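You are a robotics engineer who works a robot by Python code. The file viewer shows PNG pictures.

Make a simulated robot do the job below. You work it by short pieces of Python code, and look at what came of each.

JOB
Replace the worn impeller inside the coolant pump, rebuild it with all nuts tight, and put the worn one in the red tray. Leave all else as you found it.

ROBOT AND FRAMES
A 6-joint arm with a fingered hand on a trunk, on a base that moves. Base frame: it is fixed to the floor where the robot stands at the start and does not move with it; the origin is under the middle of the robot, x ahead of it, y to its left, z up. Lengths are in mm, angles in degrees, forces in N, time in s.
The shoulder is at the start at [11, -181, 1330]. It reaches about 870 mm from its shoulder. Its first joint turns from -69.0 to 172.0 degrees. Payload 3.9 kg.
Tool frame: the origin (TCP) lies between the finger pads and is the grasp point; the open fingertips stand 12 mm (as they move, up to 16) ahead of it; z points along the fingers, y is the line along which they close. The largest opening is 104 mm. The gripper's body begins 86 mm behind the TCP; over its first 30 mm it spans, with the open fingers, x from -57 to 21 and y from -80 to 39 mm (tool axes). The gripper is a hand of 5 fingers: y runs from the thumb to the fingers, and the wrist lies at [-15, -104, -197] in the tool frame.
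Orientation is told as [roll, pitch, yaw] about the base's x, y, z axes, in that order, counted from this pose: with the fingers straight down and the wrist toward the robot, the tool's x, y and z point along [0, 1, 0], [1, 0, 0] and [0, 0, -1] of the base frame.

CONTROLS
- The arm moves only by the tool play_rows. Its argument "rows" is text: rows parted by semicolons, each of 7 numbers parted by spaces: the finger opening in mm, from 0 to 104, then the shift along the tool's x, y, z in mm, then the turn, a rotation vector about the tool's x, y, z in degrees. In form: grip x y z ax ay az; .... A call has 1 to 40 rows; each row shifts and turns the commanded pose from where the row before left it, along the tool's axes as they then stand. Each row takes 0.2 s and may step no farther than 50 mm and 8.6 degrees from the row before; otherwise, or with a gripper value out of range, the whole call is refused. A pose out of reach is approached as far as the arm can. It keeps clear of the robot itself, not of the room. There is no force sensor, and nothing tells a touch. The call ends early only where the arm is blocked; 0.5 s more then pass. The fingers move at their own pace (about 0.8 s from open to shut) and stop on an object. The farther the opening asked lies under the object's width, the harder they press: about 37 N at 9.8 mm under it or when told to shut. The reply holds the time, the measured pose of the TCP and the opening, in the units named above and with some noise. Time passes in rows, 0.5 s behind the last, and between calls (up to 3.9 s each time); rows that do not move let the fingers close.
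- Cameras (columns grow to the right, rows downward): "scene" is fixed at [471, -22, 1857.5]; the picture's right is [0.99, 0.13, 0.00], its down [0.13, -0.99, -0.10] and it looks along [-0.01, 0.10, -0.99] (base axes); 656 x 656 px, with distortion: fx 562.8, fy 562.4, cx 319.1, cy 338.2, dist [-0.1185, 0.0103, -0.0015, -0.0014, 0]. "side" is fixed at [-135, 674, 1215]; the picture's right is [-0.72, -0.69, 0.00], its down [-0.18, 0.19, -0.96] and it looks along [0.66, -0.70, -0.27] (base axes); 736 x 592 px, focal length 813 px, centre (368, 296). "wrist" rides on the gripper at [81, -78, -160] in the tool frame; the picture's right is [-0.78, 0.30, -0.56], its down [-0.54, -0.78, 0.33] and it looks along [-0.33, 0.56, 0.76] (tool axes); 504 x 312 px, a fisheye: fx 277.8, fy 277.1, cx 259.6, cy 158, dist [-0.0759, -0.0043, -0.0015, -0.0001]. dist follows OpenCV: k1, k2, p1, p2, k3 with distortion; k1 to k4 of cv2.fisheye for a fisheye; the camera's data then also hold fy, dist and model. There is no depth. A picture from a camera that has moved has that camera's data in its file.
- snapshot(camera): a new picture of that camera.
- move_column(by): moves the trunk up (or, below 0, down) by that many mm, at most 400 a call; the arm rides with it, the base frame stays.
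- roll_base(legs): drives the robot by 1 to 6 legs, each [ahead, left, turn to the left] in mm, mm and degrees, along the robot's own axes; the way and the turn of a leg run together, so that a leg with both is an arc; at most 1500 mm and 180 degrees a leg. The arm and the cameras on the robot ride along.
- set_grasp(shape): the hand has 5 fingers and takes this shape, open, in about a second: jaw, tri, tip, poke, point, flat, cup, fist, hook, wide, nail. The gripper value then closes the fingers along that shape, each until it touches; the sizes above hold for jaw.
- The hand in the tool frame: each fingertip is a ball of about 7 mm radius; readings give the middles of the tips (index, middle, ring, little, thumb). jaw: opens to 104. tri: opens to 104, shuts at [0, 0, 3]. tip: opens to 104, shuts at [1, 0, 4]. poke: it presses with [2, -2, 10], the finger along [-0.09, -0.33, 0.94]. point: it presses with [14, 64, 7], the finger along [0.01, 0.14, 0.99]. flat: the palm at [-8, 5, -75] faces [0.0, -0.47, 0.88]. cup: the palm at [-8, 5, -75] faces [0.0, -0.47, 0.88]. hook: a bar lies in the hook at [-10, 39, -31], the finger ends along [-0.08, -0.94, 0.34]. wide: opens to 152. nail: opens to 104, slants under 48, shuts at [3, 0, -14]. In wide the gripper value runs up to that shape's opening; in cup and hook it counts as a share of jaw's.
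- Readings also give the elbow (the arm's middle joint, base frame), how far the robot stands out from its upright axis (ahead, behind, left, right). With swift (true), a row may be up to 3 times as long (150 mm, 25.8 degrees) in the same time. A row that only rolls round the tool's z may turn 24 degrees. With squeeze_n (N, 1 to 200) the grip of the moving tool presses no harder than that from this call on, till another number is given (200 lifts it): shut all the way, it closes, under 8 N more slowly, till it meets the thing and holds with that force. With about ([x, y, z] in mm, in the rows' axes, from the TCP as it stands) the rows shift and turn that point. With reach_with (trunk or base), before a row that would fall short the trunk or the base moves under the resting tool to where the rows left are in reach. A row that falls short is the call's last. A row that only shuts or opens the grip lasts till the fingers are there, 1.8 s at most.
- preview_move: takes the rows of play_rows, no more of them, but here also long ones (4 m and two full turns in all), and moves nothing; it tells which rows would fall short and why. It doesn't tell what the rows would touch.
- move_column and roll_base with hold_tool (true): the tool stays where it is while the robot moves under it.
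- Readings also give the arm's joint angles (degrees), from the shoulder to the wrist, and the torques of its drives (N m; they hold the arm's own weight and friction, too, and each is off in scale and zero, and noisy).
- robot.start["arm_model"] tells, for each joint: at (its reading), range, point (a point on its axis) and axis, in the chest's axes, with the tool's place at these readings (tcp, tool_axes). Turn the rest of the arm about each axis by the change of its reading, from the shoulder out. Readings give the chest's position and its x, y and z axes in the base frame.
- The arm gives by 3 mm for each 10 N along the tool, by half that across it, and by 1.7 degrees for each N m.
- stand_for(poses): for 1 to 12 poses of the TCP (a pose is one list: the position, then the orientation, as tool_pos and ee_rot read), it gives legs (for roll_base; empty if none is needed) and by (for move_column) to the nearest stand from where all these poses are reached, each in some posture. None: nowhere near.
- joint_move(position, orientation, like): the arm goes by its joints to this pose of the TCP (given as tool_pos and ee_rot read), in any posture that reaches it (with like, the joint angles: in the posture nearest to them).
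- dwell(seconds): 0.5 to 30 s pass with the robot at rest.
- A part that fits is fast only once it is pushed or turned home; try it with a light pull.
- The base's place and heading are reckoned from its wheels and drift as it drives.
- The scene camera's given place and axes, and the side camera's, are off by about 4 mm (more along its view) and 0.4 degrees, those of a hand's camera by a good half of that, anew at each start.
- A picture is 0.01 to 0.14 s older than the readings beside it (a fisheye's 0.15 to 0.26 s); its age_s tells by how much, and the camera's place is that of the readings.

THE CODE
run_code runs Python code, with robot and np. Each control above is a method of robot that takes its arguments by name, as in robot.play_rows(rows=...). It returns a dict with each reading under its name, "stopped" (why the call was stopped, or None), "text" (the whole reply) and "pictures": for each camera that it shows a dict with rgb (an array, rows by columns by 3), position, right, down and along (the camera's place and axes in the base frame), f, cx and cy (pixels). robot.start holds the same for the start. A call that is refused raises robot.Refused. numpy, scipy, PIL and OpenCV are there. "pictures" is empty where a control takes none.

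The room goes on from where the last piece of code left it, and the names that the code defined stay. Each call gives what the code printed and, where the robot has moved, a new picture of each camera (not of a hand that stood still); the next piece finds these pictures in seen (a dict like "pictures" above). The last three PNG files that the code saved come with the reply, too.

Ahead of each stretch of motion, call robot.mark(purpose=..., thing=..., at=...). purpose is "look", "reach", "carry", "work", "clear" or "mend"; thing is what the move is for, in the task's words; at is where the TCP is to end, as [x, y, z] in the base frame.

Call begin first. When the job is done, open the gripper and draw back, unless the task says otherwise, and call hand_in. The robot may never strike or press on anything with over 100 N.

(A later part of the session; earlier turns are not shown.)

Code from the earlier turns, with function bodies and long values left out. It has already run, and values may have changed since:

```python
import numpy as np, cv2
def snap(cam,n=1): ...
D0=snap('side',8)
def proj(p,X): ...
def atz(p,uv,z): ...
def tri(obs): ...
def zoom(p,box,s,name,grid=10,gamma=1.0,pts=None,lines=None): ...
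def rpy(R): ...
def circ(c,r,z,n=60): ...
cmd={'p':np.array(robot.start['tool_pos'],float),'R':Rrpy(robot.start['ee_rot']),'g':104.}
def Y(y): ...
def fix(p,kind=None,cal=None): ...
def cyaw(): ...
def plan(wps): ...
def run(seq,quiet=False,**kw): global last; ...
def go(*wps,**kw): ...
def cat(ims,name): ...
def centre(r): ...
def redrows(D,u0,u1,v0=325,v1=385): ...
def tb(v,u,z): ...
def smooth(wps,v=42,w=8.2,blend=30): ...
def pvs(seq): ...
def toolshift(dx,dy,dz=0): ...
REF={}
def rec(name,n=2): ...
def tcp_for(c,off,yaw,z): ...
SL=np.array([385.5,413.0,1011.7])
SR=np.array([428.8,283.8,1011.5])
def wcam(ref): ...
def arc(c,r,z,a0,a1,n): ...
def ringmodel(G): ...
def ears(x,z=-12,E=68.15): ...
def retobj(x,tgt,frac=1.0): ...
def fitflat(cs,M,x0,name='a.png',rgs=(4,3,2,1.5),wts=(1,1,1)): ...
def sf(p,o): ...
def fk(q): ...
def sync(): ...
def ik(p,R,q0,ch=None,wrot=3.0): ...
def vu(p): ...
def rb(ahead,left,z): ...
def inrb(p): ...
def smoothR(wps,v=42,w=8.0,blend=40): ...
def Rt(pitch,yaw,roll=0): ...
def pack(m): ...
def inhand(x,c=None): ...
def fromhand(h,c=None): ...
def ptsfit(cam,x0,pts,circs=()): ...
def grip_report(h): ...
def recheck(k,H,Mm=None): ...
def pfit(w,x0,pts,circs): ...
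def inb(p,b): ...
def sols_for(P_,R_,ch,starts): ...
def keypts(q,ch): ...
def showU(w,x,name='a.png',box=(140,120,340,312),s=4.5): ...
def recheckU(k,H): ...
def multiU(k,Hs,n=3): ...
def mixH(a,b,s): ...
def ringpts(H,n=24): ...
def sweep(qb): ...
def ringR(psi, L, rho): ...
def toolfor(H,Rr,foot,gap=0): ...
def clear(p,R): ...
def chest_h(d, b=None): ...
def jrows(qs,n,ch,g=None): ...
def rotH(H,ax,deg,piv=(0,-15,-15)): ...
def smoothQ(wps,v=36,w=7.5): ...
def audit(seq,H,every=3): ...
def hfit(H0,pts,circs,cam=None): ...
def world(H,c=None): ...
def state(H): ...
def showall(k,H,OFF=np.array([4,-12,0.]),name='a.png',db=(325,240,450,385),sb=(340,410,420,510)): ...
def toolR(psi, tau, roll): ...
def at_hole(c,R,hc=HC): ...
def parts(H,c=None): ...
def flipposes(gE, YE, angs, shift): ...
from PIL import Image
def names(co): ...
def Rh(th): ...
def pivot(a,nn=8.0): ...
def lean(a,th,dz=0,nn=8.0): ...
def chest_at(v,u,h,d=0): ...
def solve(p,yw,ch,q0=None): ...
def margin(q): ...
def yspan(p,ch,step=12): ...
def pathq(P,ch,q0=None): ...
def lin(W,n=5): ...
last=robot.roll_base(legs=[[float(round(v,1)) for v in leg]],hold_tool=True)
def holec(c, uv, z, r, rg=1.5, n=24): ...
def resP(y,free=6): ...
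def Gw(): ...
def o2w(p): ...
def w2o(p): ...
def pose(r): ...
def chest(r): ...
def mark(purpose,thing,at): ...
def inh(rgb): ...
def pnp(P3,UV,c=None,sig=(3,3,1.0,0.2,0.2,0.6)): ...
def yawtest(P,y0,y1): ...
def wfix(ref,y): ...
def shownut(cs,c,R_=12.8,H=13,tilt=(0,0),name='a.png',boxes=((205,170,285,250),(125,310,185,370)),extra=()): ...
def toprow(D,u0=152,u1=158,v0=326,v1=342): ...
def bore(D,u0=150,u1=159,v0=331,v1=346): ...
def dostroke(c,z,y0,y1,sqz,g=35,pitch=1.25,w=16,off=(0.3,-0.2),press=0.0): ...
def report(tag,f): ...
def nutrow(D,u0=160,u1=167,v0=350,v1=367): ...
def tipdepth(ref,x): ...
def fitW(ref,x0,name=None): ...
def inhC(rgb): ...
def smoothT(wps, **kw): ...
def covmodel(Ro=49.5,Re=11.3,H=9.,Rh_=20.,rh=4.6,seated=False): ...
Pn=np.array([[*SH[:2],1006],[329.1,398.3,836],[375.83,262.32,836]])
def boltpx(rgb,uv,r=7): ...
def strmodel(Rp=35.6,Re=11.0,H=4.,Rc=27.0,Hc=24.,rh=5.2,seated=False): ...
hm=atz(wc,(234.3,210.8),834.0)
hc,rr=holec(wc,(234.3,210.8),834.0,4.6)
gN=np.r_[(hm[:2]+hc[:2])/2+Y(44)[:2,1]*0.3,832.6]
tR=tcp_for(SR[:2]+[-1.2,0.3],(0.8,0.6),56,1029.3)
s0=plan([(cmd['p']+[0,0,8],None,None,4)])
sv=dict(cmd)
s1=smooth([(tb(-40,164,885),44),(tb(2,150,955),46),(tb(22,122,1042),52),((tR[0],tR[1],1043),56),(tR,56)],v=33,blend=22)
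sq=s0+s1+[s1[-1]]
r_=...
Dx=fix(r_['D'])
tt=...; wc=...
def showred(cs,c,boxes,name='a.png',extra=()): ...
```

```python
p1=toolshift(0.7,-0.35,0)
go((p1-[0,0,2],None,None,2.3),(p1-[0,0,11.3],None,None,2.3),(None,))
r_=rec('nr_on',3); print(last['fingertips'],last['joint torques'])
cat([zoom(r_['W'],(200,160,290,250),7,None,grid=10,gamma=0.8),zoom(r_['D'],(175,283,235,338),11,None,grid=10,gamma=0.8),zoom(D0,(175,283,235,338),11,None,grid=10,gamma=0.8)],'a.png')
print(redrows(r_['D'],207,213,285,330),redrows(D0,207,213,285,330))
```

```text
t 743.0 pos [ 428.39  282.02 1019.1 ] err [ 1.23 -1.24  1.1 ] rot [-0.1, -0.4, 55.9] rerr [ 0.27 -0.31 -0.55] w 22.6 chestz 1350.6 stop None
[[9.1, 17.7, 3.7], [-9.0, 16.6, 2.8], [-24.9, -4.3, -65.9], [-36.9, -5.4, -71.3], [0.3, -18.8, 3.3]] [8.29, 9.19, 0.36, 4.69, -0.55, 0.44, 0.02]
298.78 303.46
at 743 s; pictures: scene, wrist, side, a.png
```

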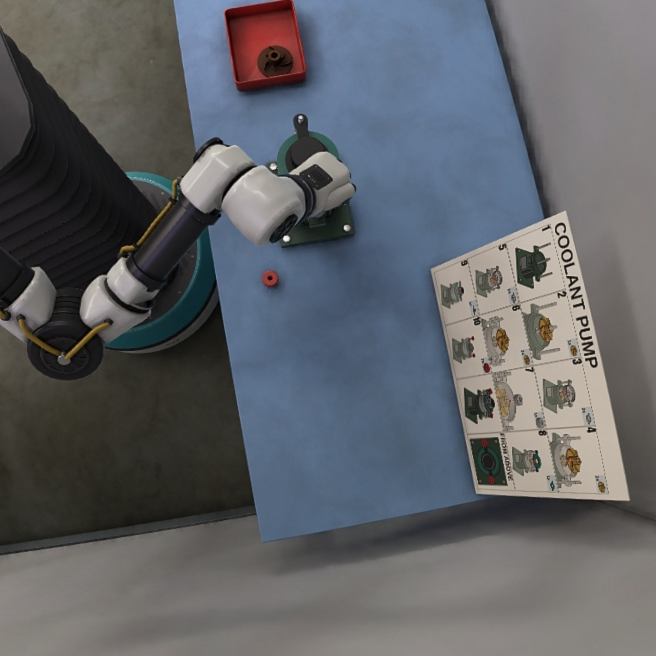

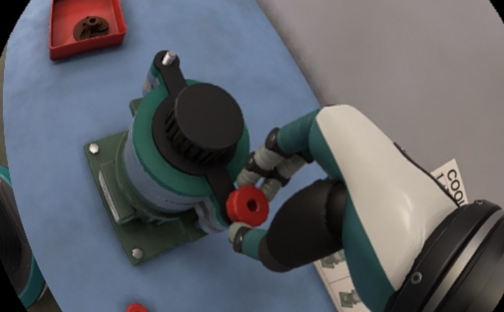

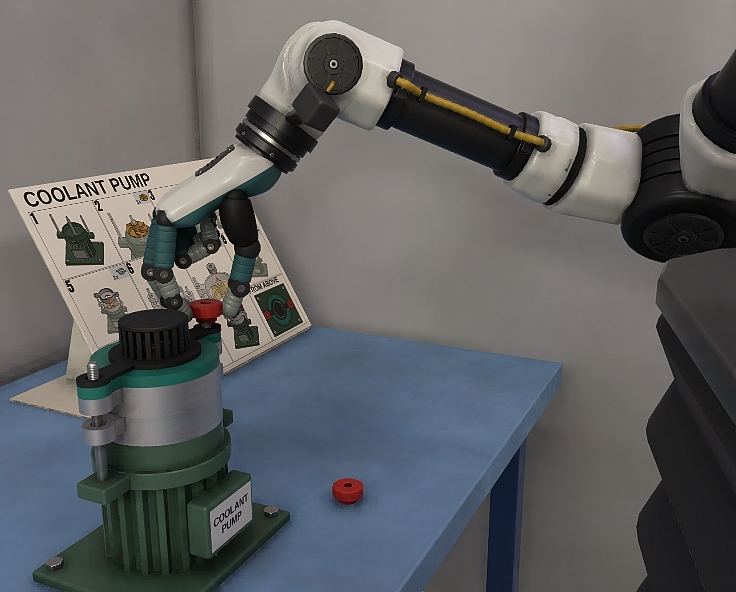

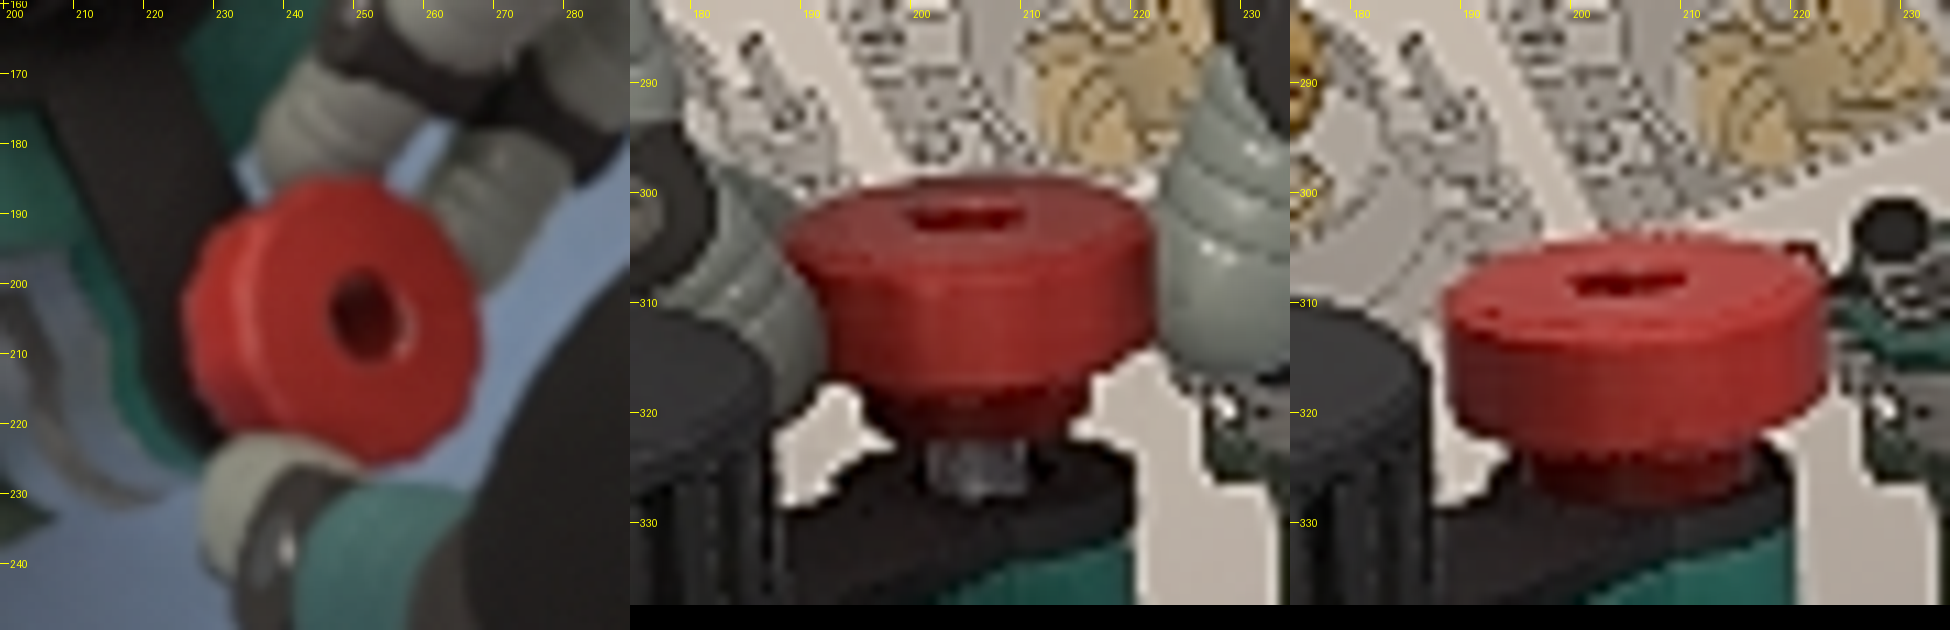

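```python
AXR=(cmd['p']+cmd['R']@[0.6,0.3,0])[:2]; z0=cmd['p'][2]; print(AXR,z0)
sq=[(tcp_for(AXR,(0.6,0.3),y_,z0-0.2-(56-y_)/360*1.25),Y(y_),14.) for y_ in np.linspace(56,-58,15)[1:]]
mark('work','red nut',[*SR[:2],1014])
run(sq,squeeze_n=16); r_=rec('nr_1',2); print(last['fingertips'],last['joint torques'],centre(last))
def dostrokeR(c,z,y0,y1,sqz,g=40,pitch=1.25,w=16,off=(0.3,0.0),gc=14):
    P=tcp_for(c,off,(y0+y1)/2,z)
    wps=[(None,None,g),(P,cyaw()+8,None),(None,y0,None,None,19.2),(None,None,None),(None,None,gc),(P-[0,0,pitch*(y0-y1)/360],y0-8,None),(None,y1,None,None,w)]
    return go(*wps,quiet=True,squeeze_n=sqz)
zs=z0+0.1; dostrokeR(AXR,zs,122,-58,18); DR=[r_['D'],report('r1',lambda D:0)]; zs-=0.625; r_=rec('nr_2',2)
cat([zoom(D,(175,283,235,338),11,None,grid=10,gamma=0.8) for D in DR]+[zoom(r_['W'],(200,160,290,250),7,None,grid=10,gamma=0.8)],'a.png')
```

```text
[426.82 283.84] 1018.0
t 746.2 pos [ 426.99  282.73 1017.3 ] err [ 0.84 -1.05 -0.1 ] rot [0.5, -0.1, -58.0] rerr [ 0.18 -0.48 -0.45] w 22.7 chestz 1350.5 stop None
[[9.1, 17.7, 3.7], [-9.0, 16.6, 2.8], [-24.9, -4.3, -65.9], [-36.9, -5.4, -71.3], [0.3, -18.8, 3.3]] [12.99, 2.99, 0.32, 5.47, -1.12, 0.04, 0.08] (array([1.07, 0.32]), np.float64(19.140162737204417), array([ 428.1 ,  283.03, 1014.04]))
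r1 t 752.9 row 0 z 1017.7 w 23.1 ctr [0.8 1.2] 18.1 yaw [0.1, 0.0, -57.8] tau [5.97, -0.94, 0.46, 0.15]
at 753 s; pictures: scene, wrist, side, a.png
```

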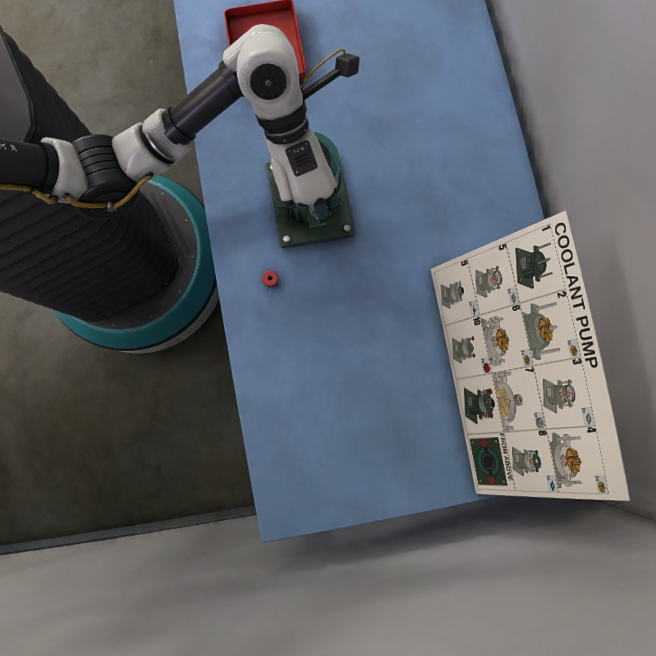

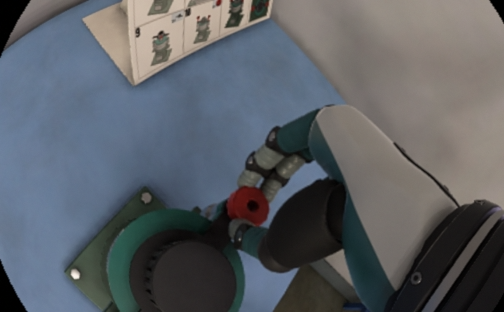

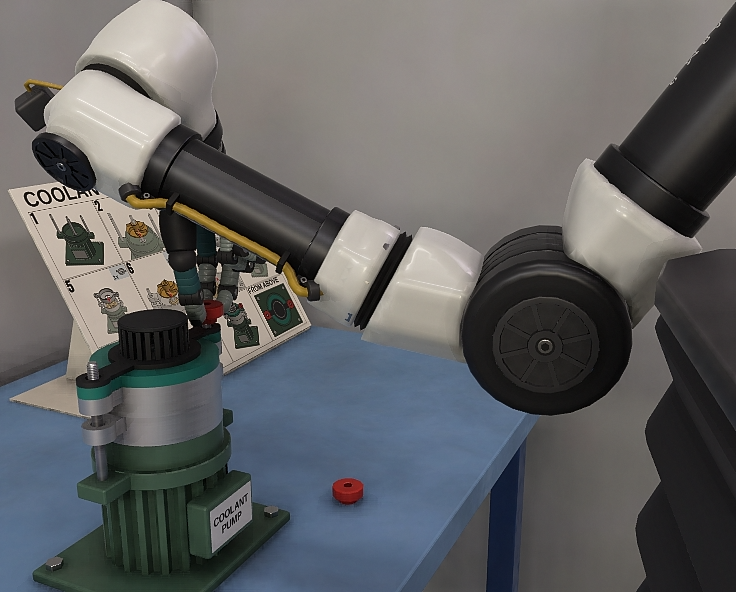

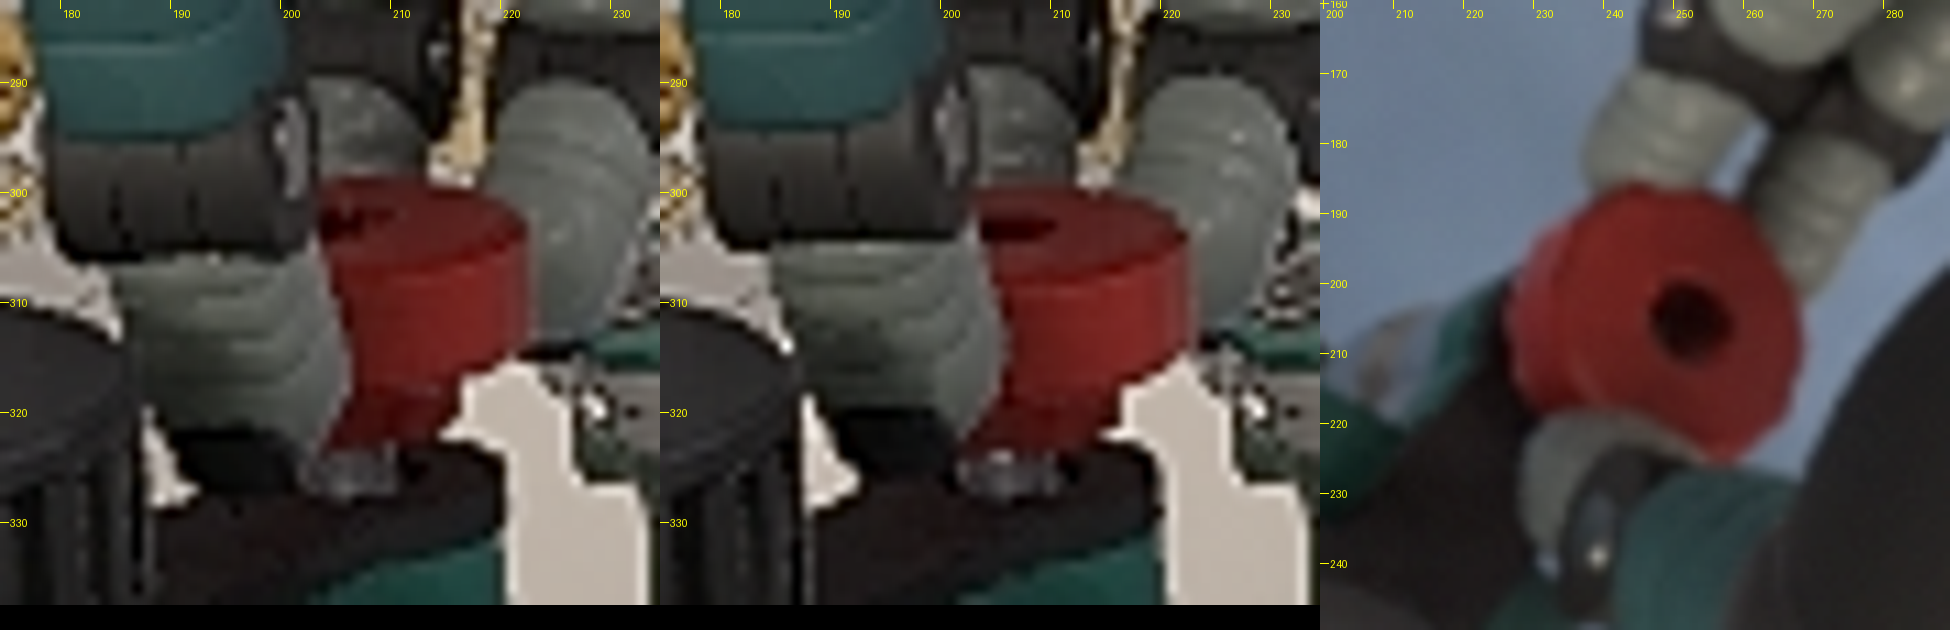

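```python
def rtop(D,u0=206,u1=212,v0=292,v1=312):
    a=D['rgb'][v0:v1,u0:u1].astype(float); m=(a[...,0]-a[...,1]).mean(1); i=np.argmax(m>28); hi=m[i+1:i+3].mean(); lo=m[max(i-4,0):i-2].mean()
    return round(v0+i+1-0.5-np.clip((m[i-2:i+1]-lo)/(hi-lo),0,1).sum(),2)
print('tight',rtop(D0),'on',rtop(REF['nr_on']['D']),[rtop(D) for D in DR])
for i in range(5):
    dostrokeR(AXR,zs-0.3,122,-58,20); DR.append(report(i,rtop)); zs-=0.625
print(zs)
cat([zoom(D,(185,293,230,338),10,None,grid=10,gamma=0.8) for D in DR[-3:]+[D0]],'a.png')
```

```text
tight 303.07 on 298.67 [np.float64(298.42), np.float64(299.13)]
0 t 759.4 row 300.06 z 1017.1 w 22.7 ctr [2.  0.9] 17.8 yaw [0.1, -0.1, -57.9] tau [5.26, -0.96, 0.4, 0.18]
1 t 765.9 row 300.65 z 1018.4 w 21.1 ctr [-0.1  0.7] 17.5 yaw [0.2, 0.2, -57.7] tau [5.58, -1.02, 0.23, 0.1]
2 t 772.4 row 301.18 z 1016.3 w 21.8 ctr [0.6 1.6] 17.7 yaw [0.1, 0.0, -57.9] tau [5.43, -1.1, 0.7, 0.21]
3 t 778.9 row 302.07 z 1015.6 w 21.8 ctr [1.6 0.8] 17.8 yaw [0.0, 0.4, -57.8] tau [5.49, -0.72, 0.59, 0.13]
4 t 785.4 row 302.55 z 1015.0 w 21.1 ctr [1.  0.6] 17.6 yaw [-0.1, 0.1, -58.0] tau [5.11, -0.79, 0.18, 0.09]
1014.35
at 785 s; pictures: scene, wrist, side, a.png
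```

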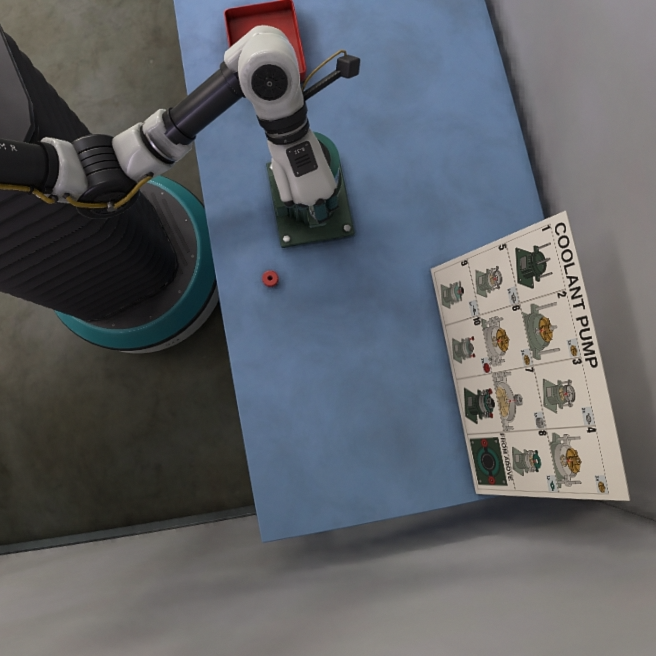

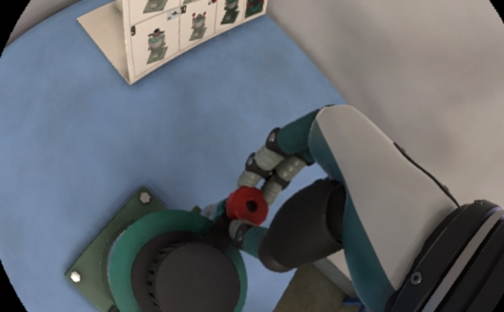

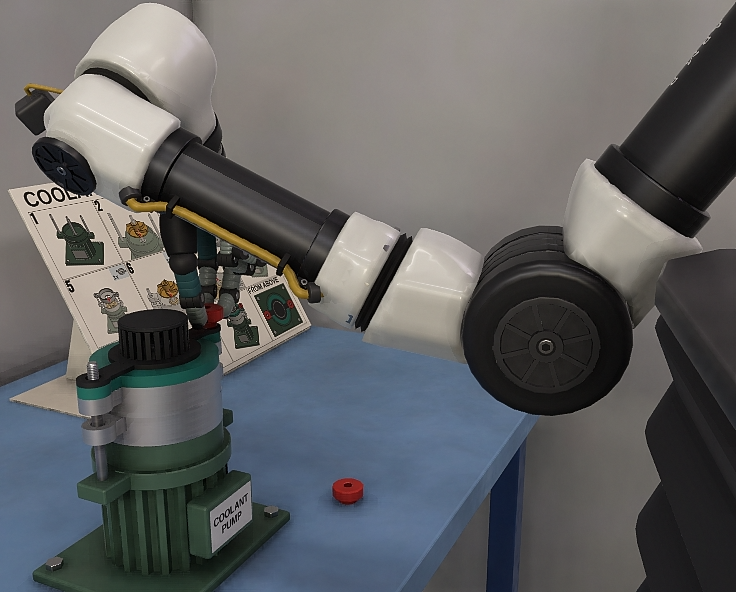

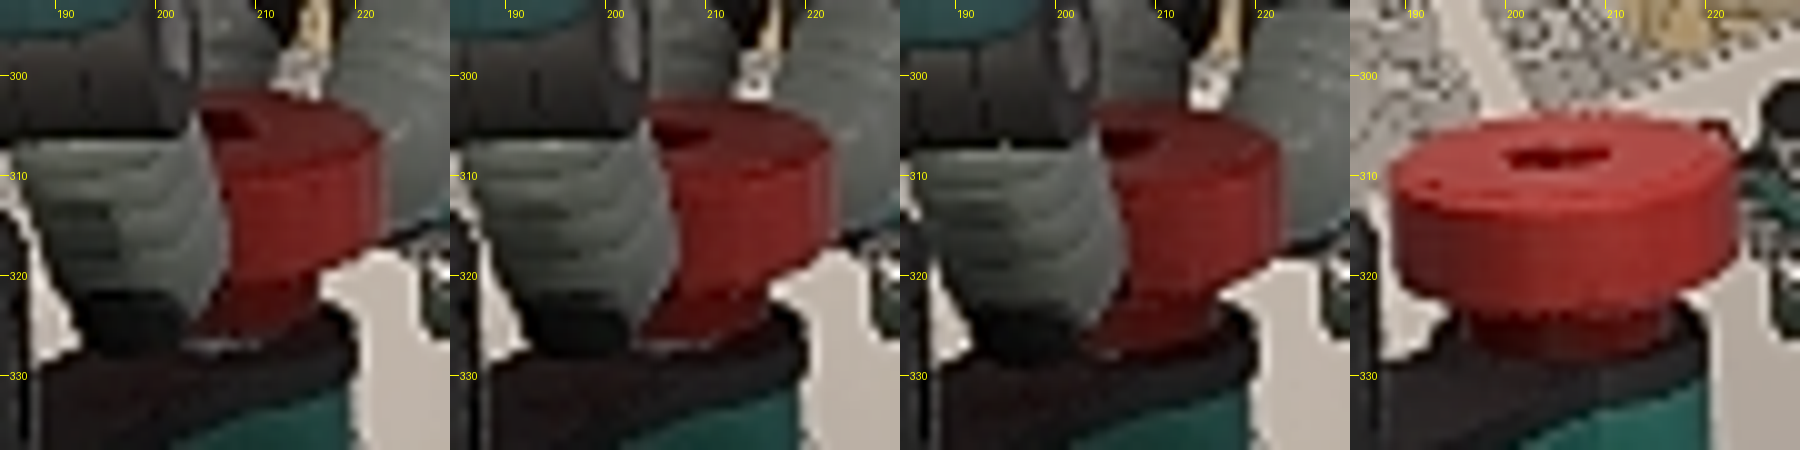

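```python
def rbot(D,u0=218,u1=221,v0=313,v1=326):
    a=D['rgb'][v0:v1,u0:u1,1].astype(float).mean(1); i=np.argmax(a>110); return round(v0+i+1-0.5-np.clip((a[i-2:i+1]-40)/(185-40),0,1).sum(),2)
print('tight',rbot(D0),[rbot(D) for D in DR])
for i,sz in enumerate((30,36)):
    dostrokeR(AXR,max(zs-0.4,1013.5),122,-58,sz,w=14,gc=12); DR.append(report(i,lambda D:(rtop(D),rbot(D)))); zs-=0.625; print([last['fingertips'][k] for k in(0,1,4)])
    if last['fingertips'][4][0]<-4: break
cat([zoom(D,(185,293,230,338),10,None,grid=10,gamma=0.8) for D in DR[-3:]+[D0]],'a.png')
```

```text
tight 321.45 [np.float64(316.46), np.float64(317.04), np.float64(317.74), np.float64(318.54), np.float64(319.18), np.float64(319.89), np.float64(320.62)]
0 t 792.7 row (np.float64(303.24), np.float64(321.19)) z 1015.3 w 18.0 ctr [2.8 1. ] 17.3 yaw [0.1, 0.0, -58.1] tau [5.68, -0.52, 1.25, 0.28]
[[9.4, 17.0, 2.5], [-8.7, 14.0, 3.2], [0.1, -16.1, 2.1]]
1 t 800.0 row (np.float64(292.5), np.float64(321.93)) z 1013.7 w 17.1 ctr [4.5 0.3] 18.3 yaw [-0.1, -0.3, -57.9] tau [5.94, -0.45, 1.55, 0.31]
[[9.9, 17.8, 3.7], [-9.4, 12.2, 2.4], [-1.5, -17.0, 1.7]]
at 800 s; pictures: scene, wrist, side, a.png
```

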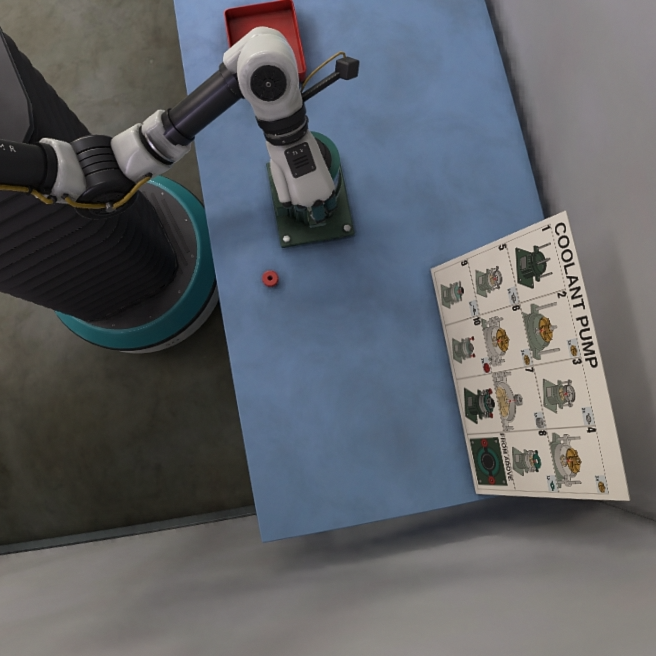

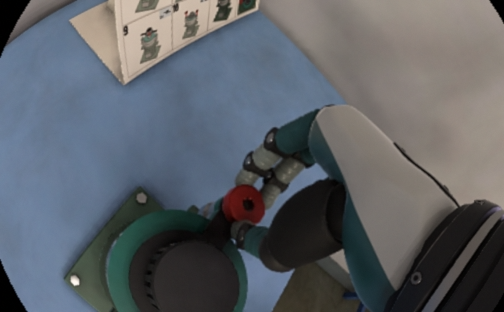

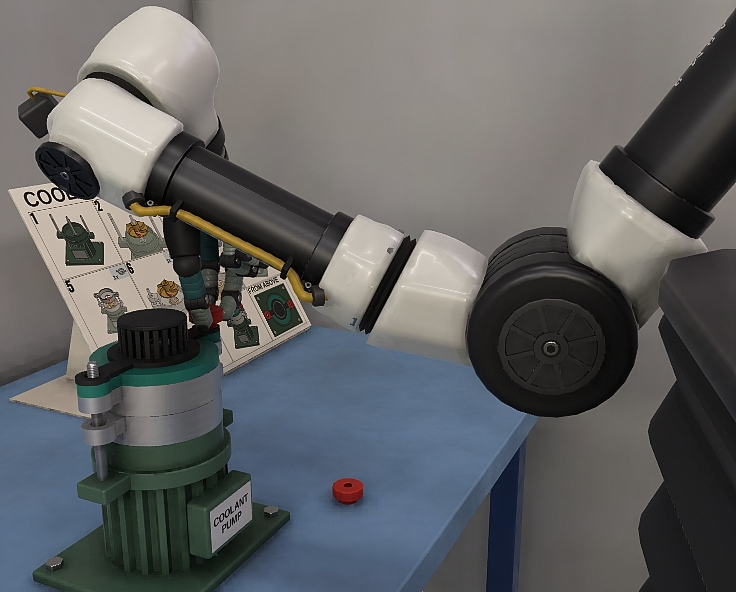

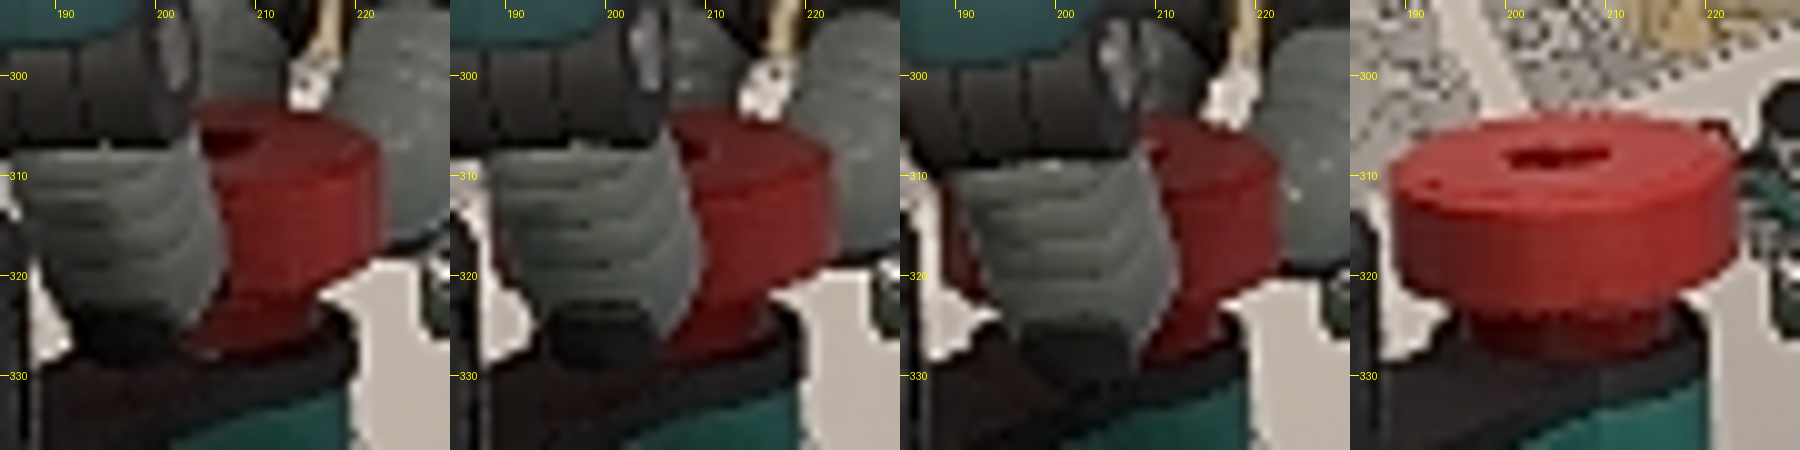

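```python
r_=rec('nr_9',4)
cat([zoom(D,(65,300,240,470),5.4,None,grid=10,gamma=0.8) for D in (r_['D'],REF['nr_2']['D'])],'a.png')
cat([zoom(D,(70,355,130,450),7,None,grid=10,gamma=0.8) for D in (DR[-3],DR[-2],DR[-1],D0)],'b.png')
```

```text
at 800 s; pictures: a.png, b.png
```

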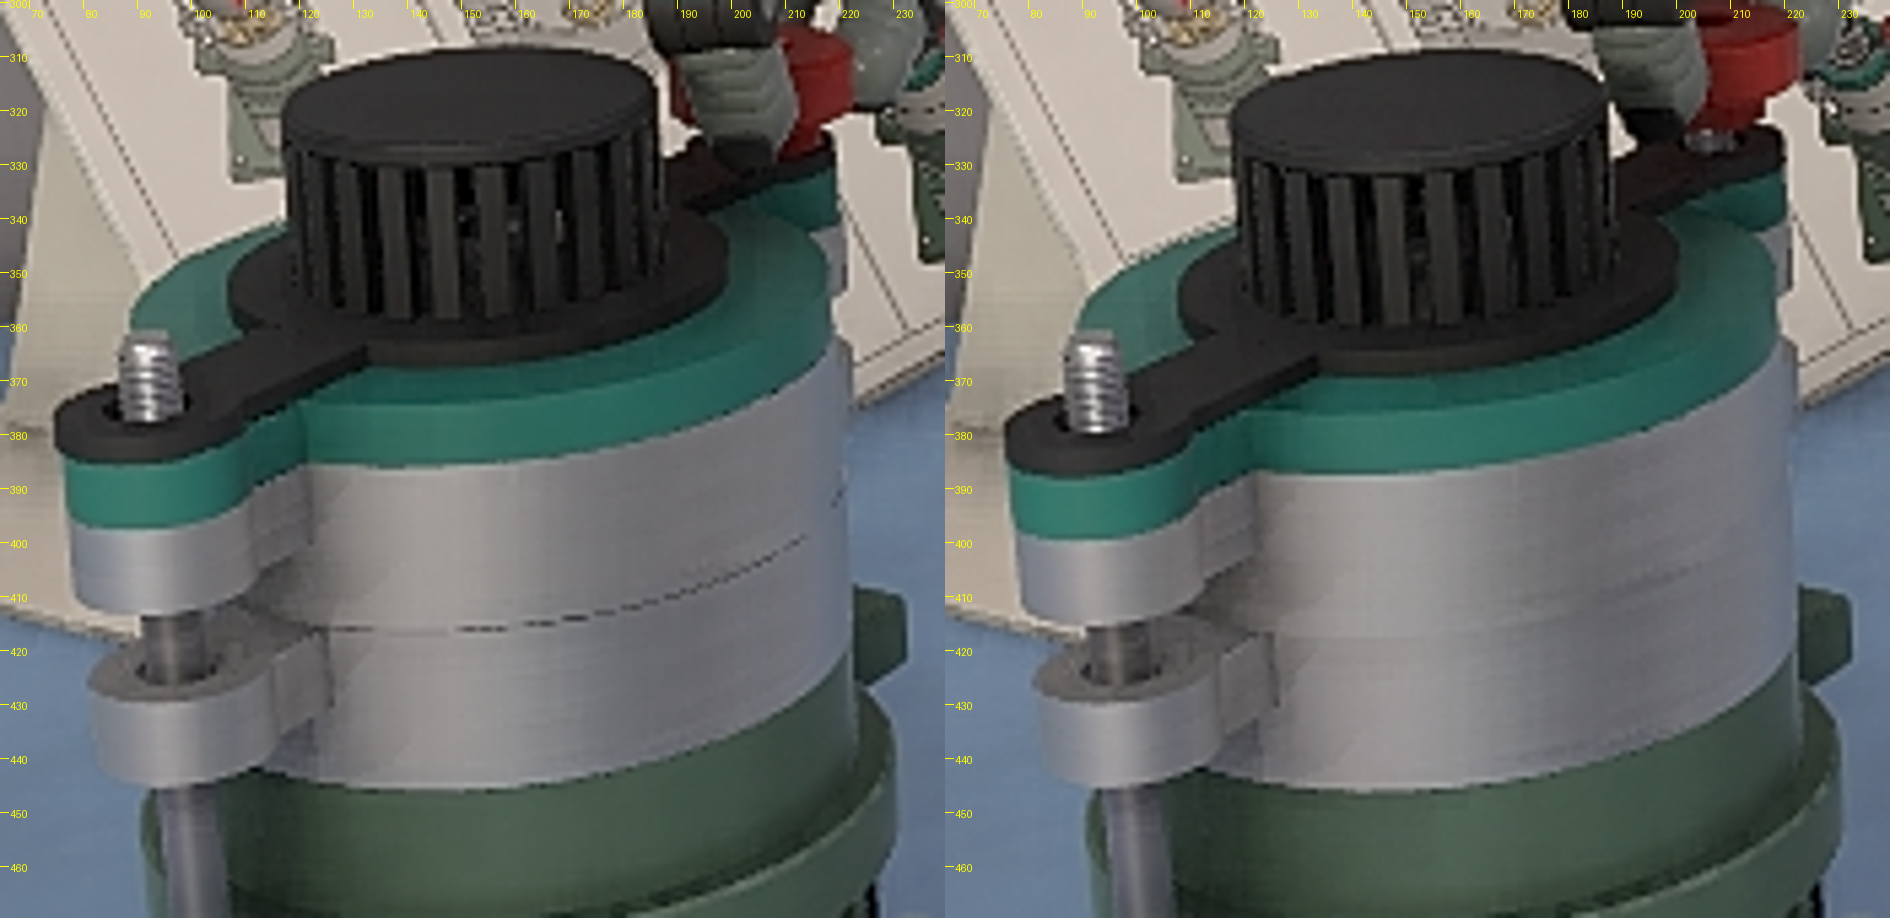

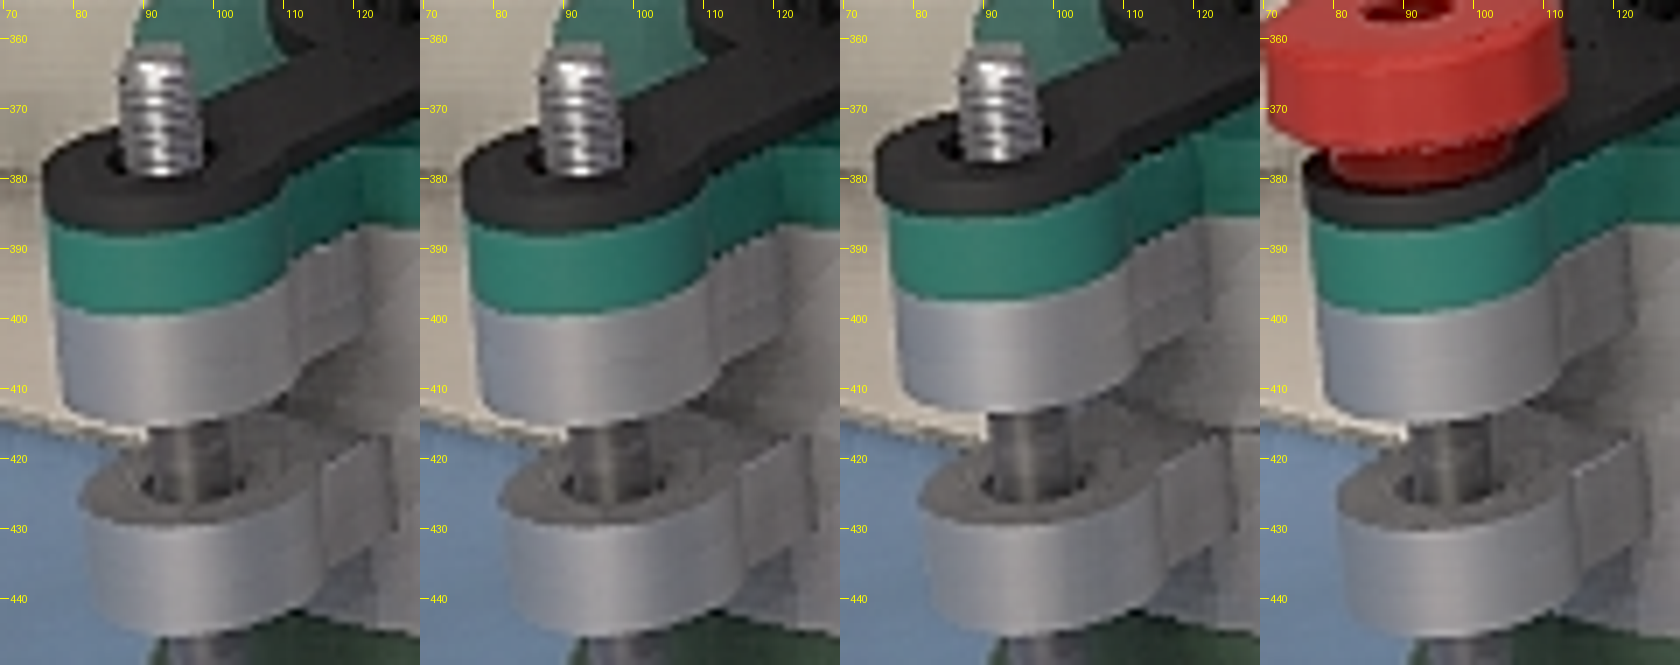

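```python
D=snap('side',4)
box=(65,280,250,470)
cat([zoom(D0,box,4,None,gamma=0.8),zoom(D,box,4,None,gamma=0.8)],'a.png')
print(rtop(D0),rbot(D0),rtop(D),rbot(D))
print({k:v for k,v in last.items() if k not in('pictures','text')})
S=snap('scene',2); Image.fromarray(S['rgb']).save('b.png')
Image.fromarray(D['rgb']).save('c.png')
```

```text
303.07 321.45 292.5 321.92
{'stopped': None, 'time': 800.0, 'tool_pos': [424.2, 292.4, 1013.7], 'ee_rot': [-0.1, -0.3, -57.9], 'width': 17.1, 'shape': 'tri', 'fingertips': [[9.9, 17.8, 3.7], [-9.4, 12.2, 2.4], [-25.4, -4.3, -66.1], [-35.9, -5.7, -70.8], [-1.5, -17.0, 1.7]], 'joint angles': [26.6, 4.6, 0.0, 89.3, -36.2, -112.3, 75.9], 'joint torques': [15.6, 1.6, 0.03, 5.94, -0.45, 1.55, 0.31], 'elbow': [108.9, 261.0, 1070.4], "joints allow a turn about the tool's z of": [0.0, -180.0], 'trunk travel left (down, up)': [-454.0, 3.0], 'robot x, y, heading': [-164.6, 323.8, 35.1], 'stands out': [515.0, 297.0, 289.0, 418.0], 'chest position': [-186.4, 305.1, 1350.6], 'chest axes': [[0.8165, 0.5774, 0.0003], [-0.5774, 0.8165, 0.0018], [0.0008, -0.0017, 1.0]]}
at 800 s; pictures: a.png, b.png, c.png
```

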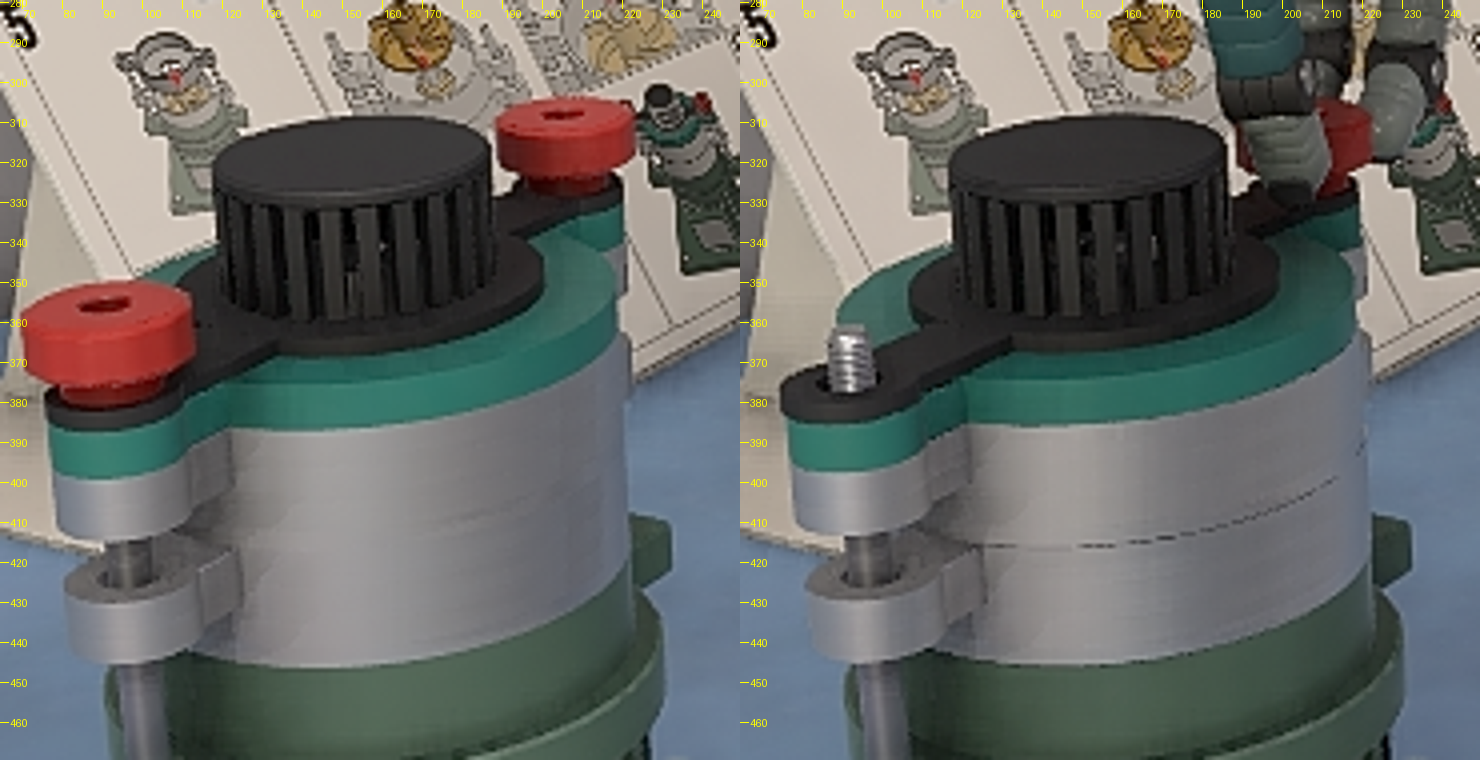

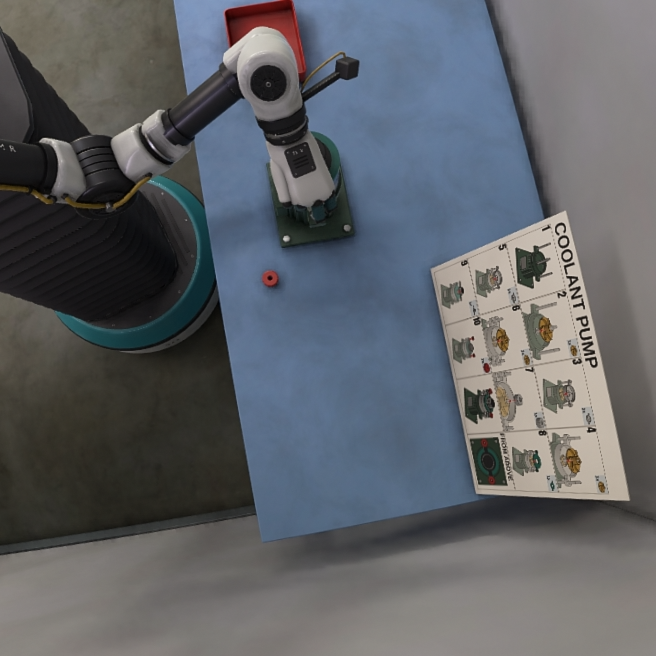

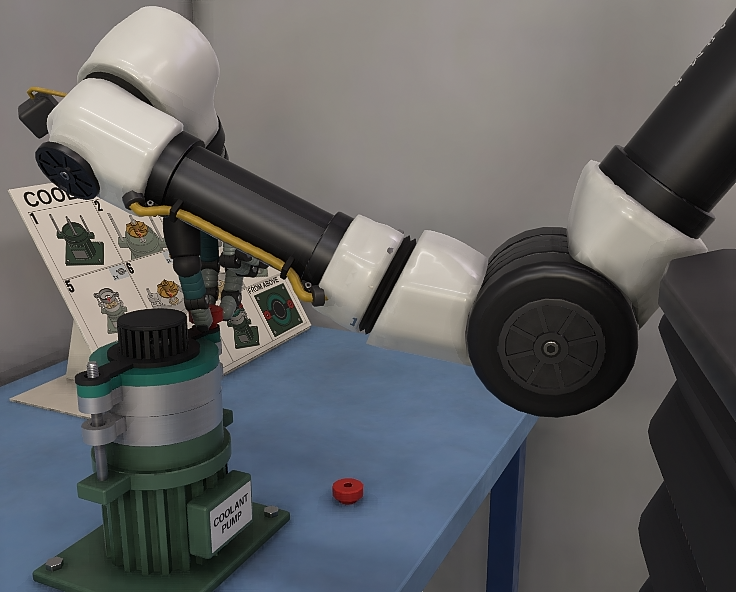

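```python
P=tcp_for(AXR,(0.3,0.0),0,1013.3)
mark('mend','right nut (ease back so the stack lies flat)',P)
go((P,52,None,None,14),quiet=True,squeeze_n=36)
D=report('back110',lambda D:(rtop(D),rbot(D)))
D=snap('side',4)
cat([zoom(D0,box,4,None,gamma=0.8),zoom(D,box,4,None,gamma=0.8)],'a.png')
```

```text
back110 t 802.2 row (np.float64(303.49), np.float64(321.51)) z 1016.2 w 15.7 ctr [ 4.1 -0.4] 18.2 yaw [-0.6, -0.4, 51.8] tau [6.92, 1.41, 0.34, 0.29]
at 802 s; pictures: scene, wrist, side, a.png
```

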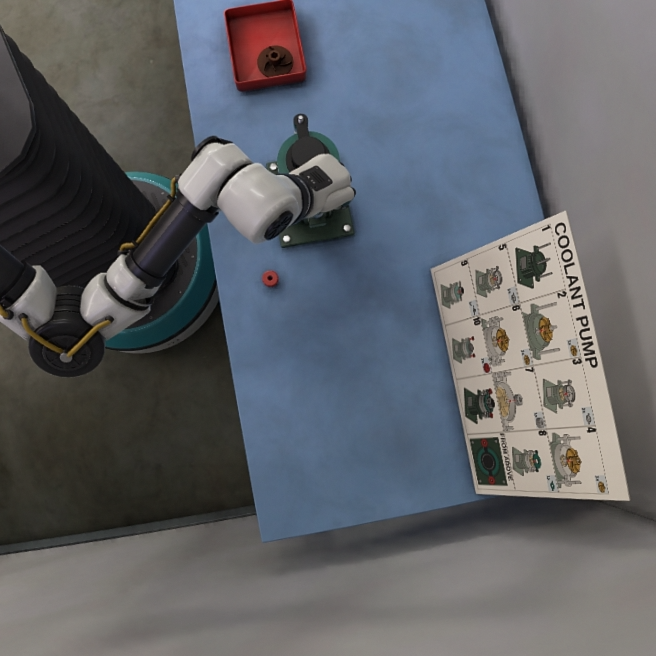

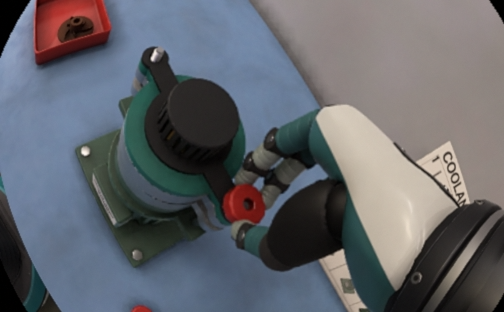

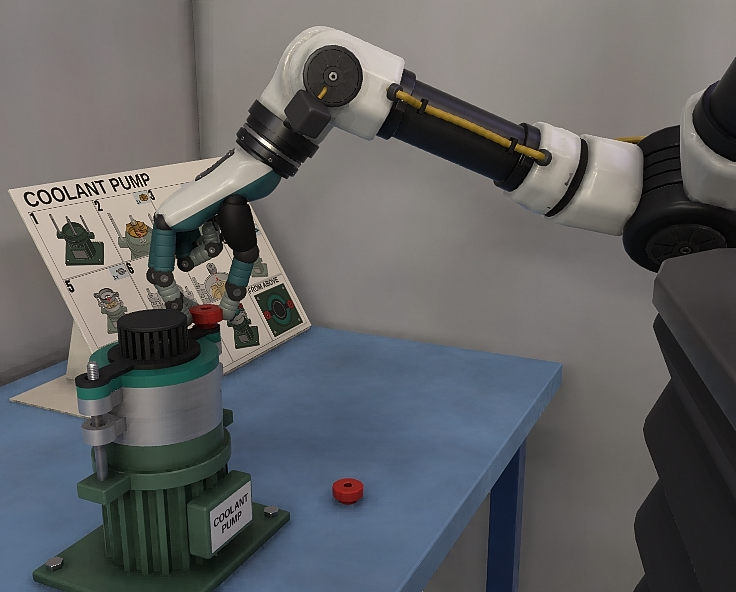

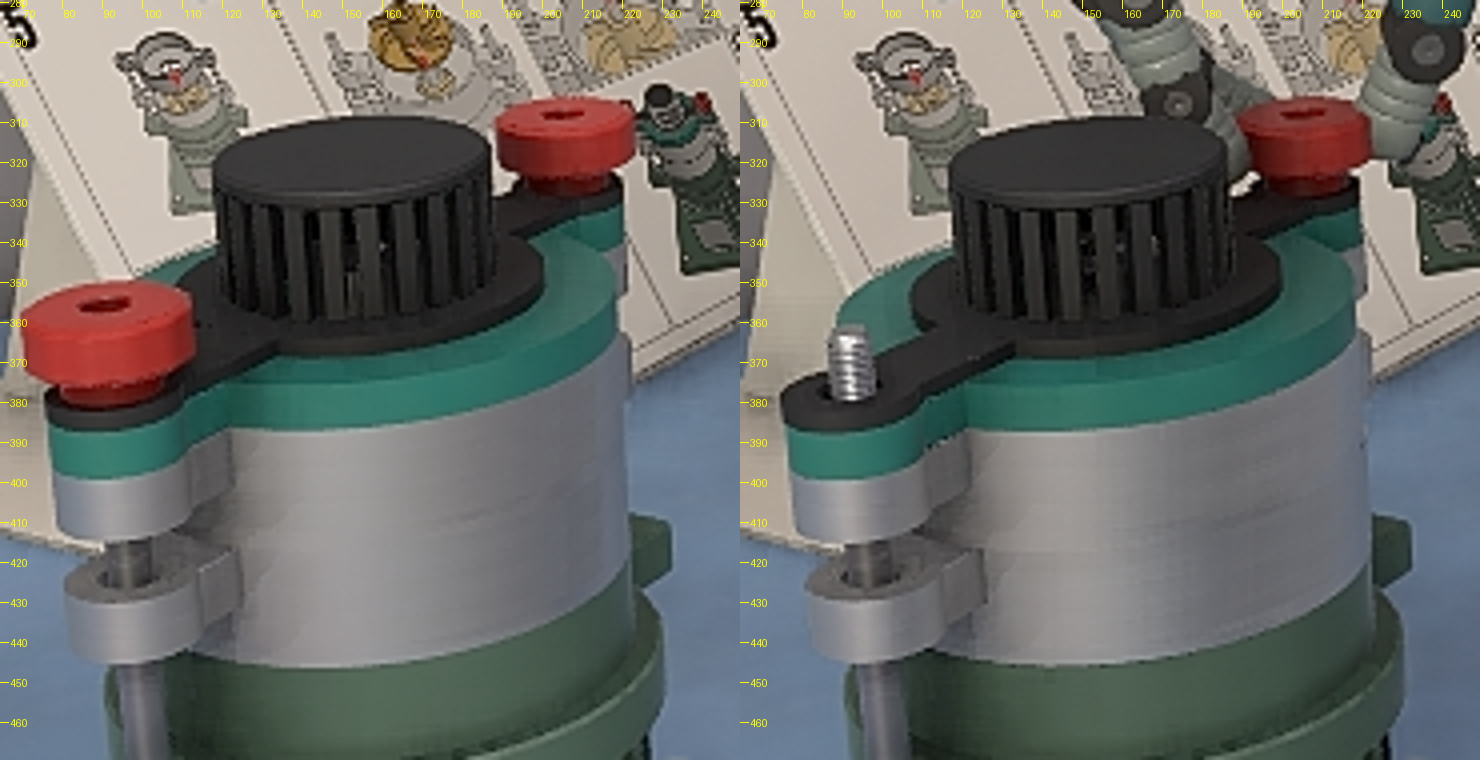

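```python
S=snap('scene',3); Dc=fix(D,'side'); Sc=fix(S,'scene')
def redblob(p,box):
    a=p['rgb'][box[1]:box[3],box[0]:box[2]].astype(float); m=(a[...,0]-a[...,2])>20
    from scipy.ndimage import binary_fill_holes
    m=binary_fill_holes(m); vv,uu=np.nonzero(m); return np.array([uu.mean()+box[0],vv.mean()+box[1]])
us=redblob(S,(255,263,285,293)); ud=redblob(D,(325,472,370,510))
print(us,ud,atz(Sc,us,829),atz(Dc,ud,828))
NL=np.array([356.1,184.3])
showred([Sc,Dc],np.r_[NL,834.5],[(250,258,290,298),(318,462,378,522)])
print(vu(np.r_[NL,834]),vu(cmd['p']))
for k in ['nr_hover','nr_grip','nr_over','nr_on']: print(k,REF[k]['cmd']['p'],rpy(REF[k]['cmd']['R']),REF[k]['cmd']['g'])
old=dict(cmd); cmd['g']=44
seq=smooth([(cmd['p']+[0,0,26],50,44),(tb(20,140,1030),46,44),(tb(-20,155,950),44,44),(np.r_[NL,888],44,44),(np.r_[NL,858],44,44)],blend=25)
pvs(seq); cmd.update(old)
for s in seq: print(vu(s[0]),round(rpy(s[1])[2]))
```

```text
[269.75 278.17] [347.46 490.1 ] [356.67 183.23 829.  ] [358.61 182.26 828.  ]
[-101.  139.  834.] [  -2.   68. 1013.]
nr_hover [420.4 177.6 858. ] [ 0.  0. 44.] 44.0
nr_grip [422.46 178.72 832.6 ] [ 0.  0. 44.] 14.0
nr_over [ 427.93  283.16 1029.3 ] [ 0.  0. 56.] 14.0
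nr_on [ 427.15  283.26 1018.  ] [ 0.  0. 56.] 14.0
9 every row is in reach
[  -1.   69. 1032.] 50
[   9.  105. 1035.] 48
[  15.  138. 1022.] 46
[ -1. 148. 988.] 45
[-19. 153. 955.] 44
[-47. 150. 929.] 44
[-77. 144. 906.] 44
[-100.  139.  877.] 44
[-101.  139.  858.] 44
at 802 s; pictures: scene, wrist, side, a.png
```

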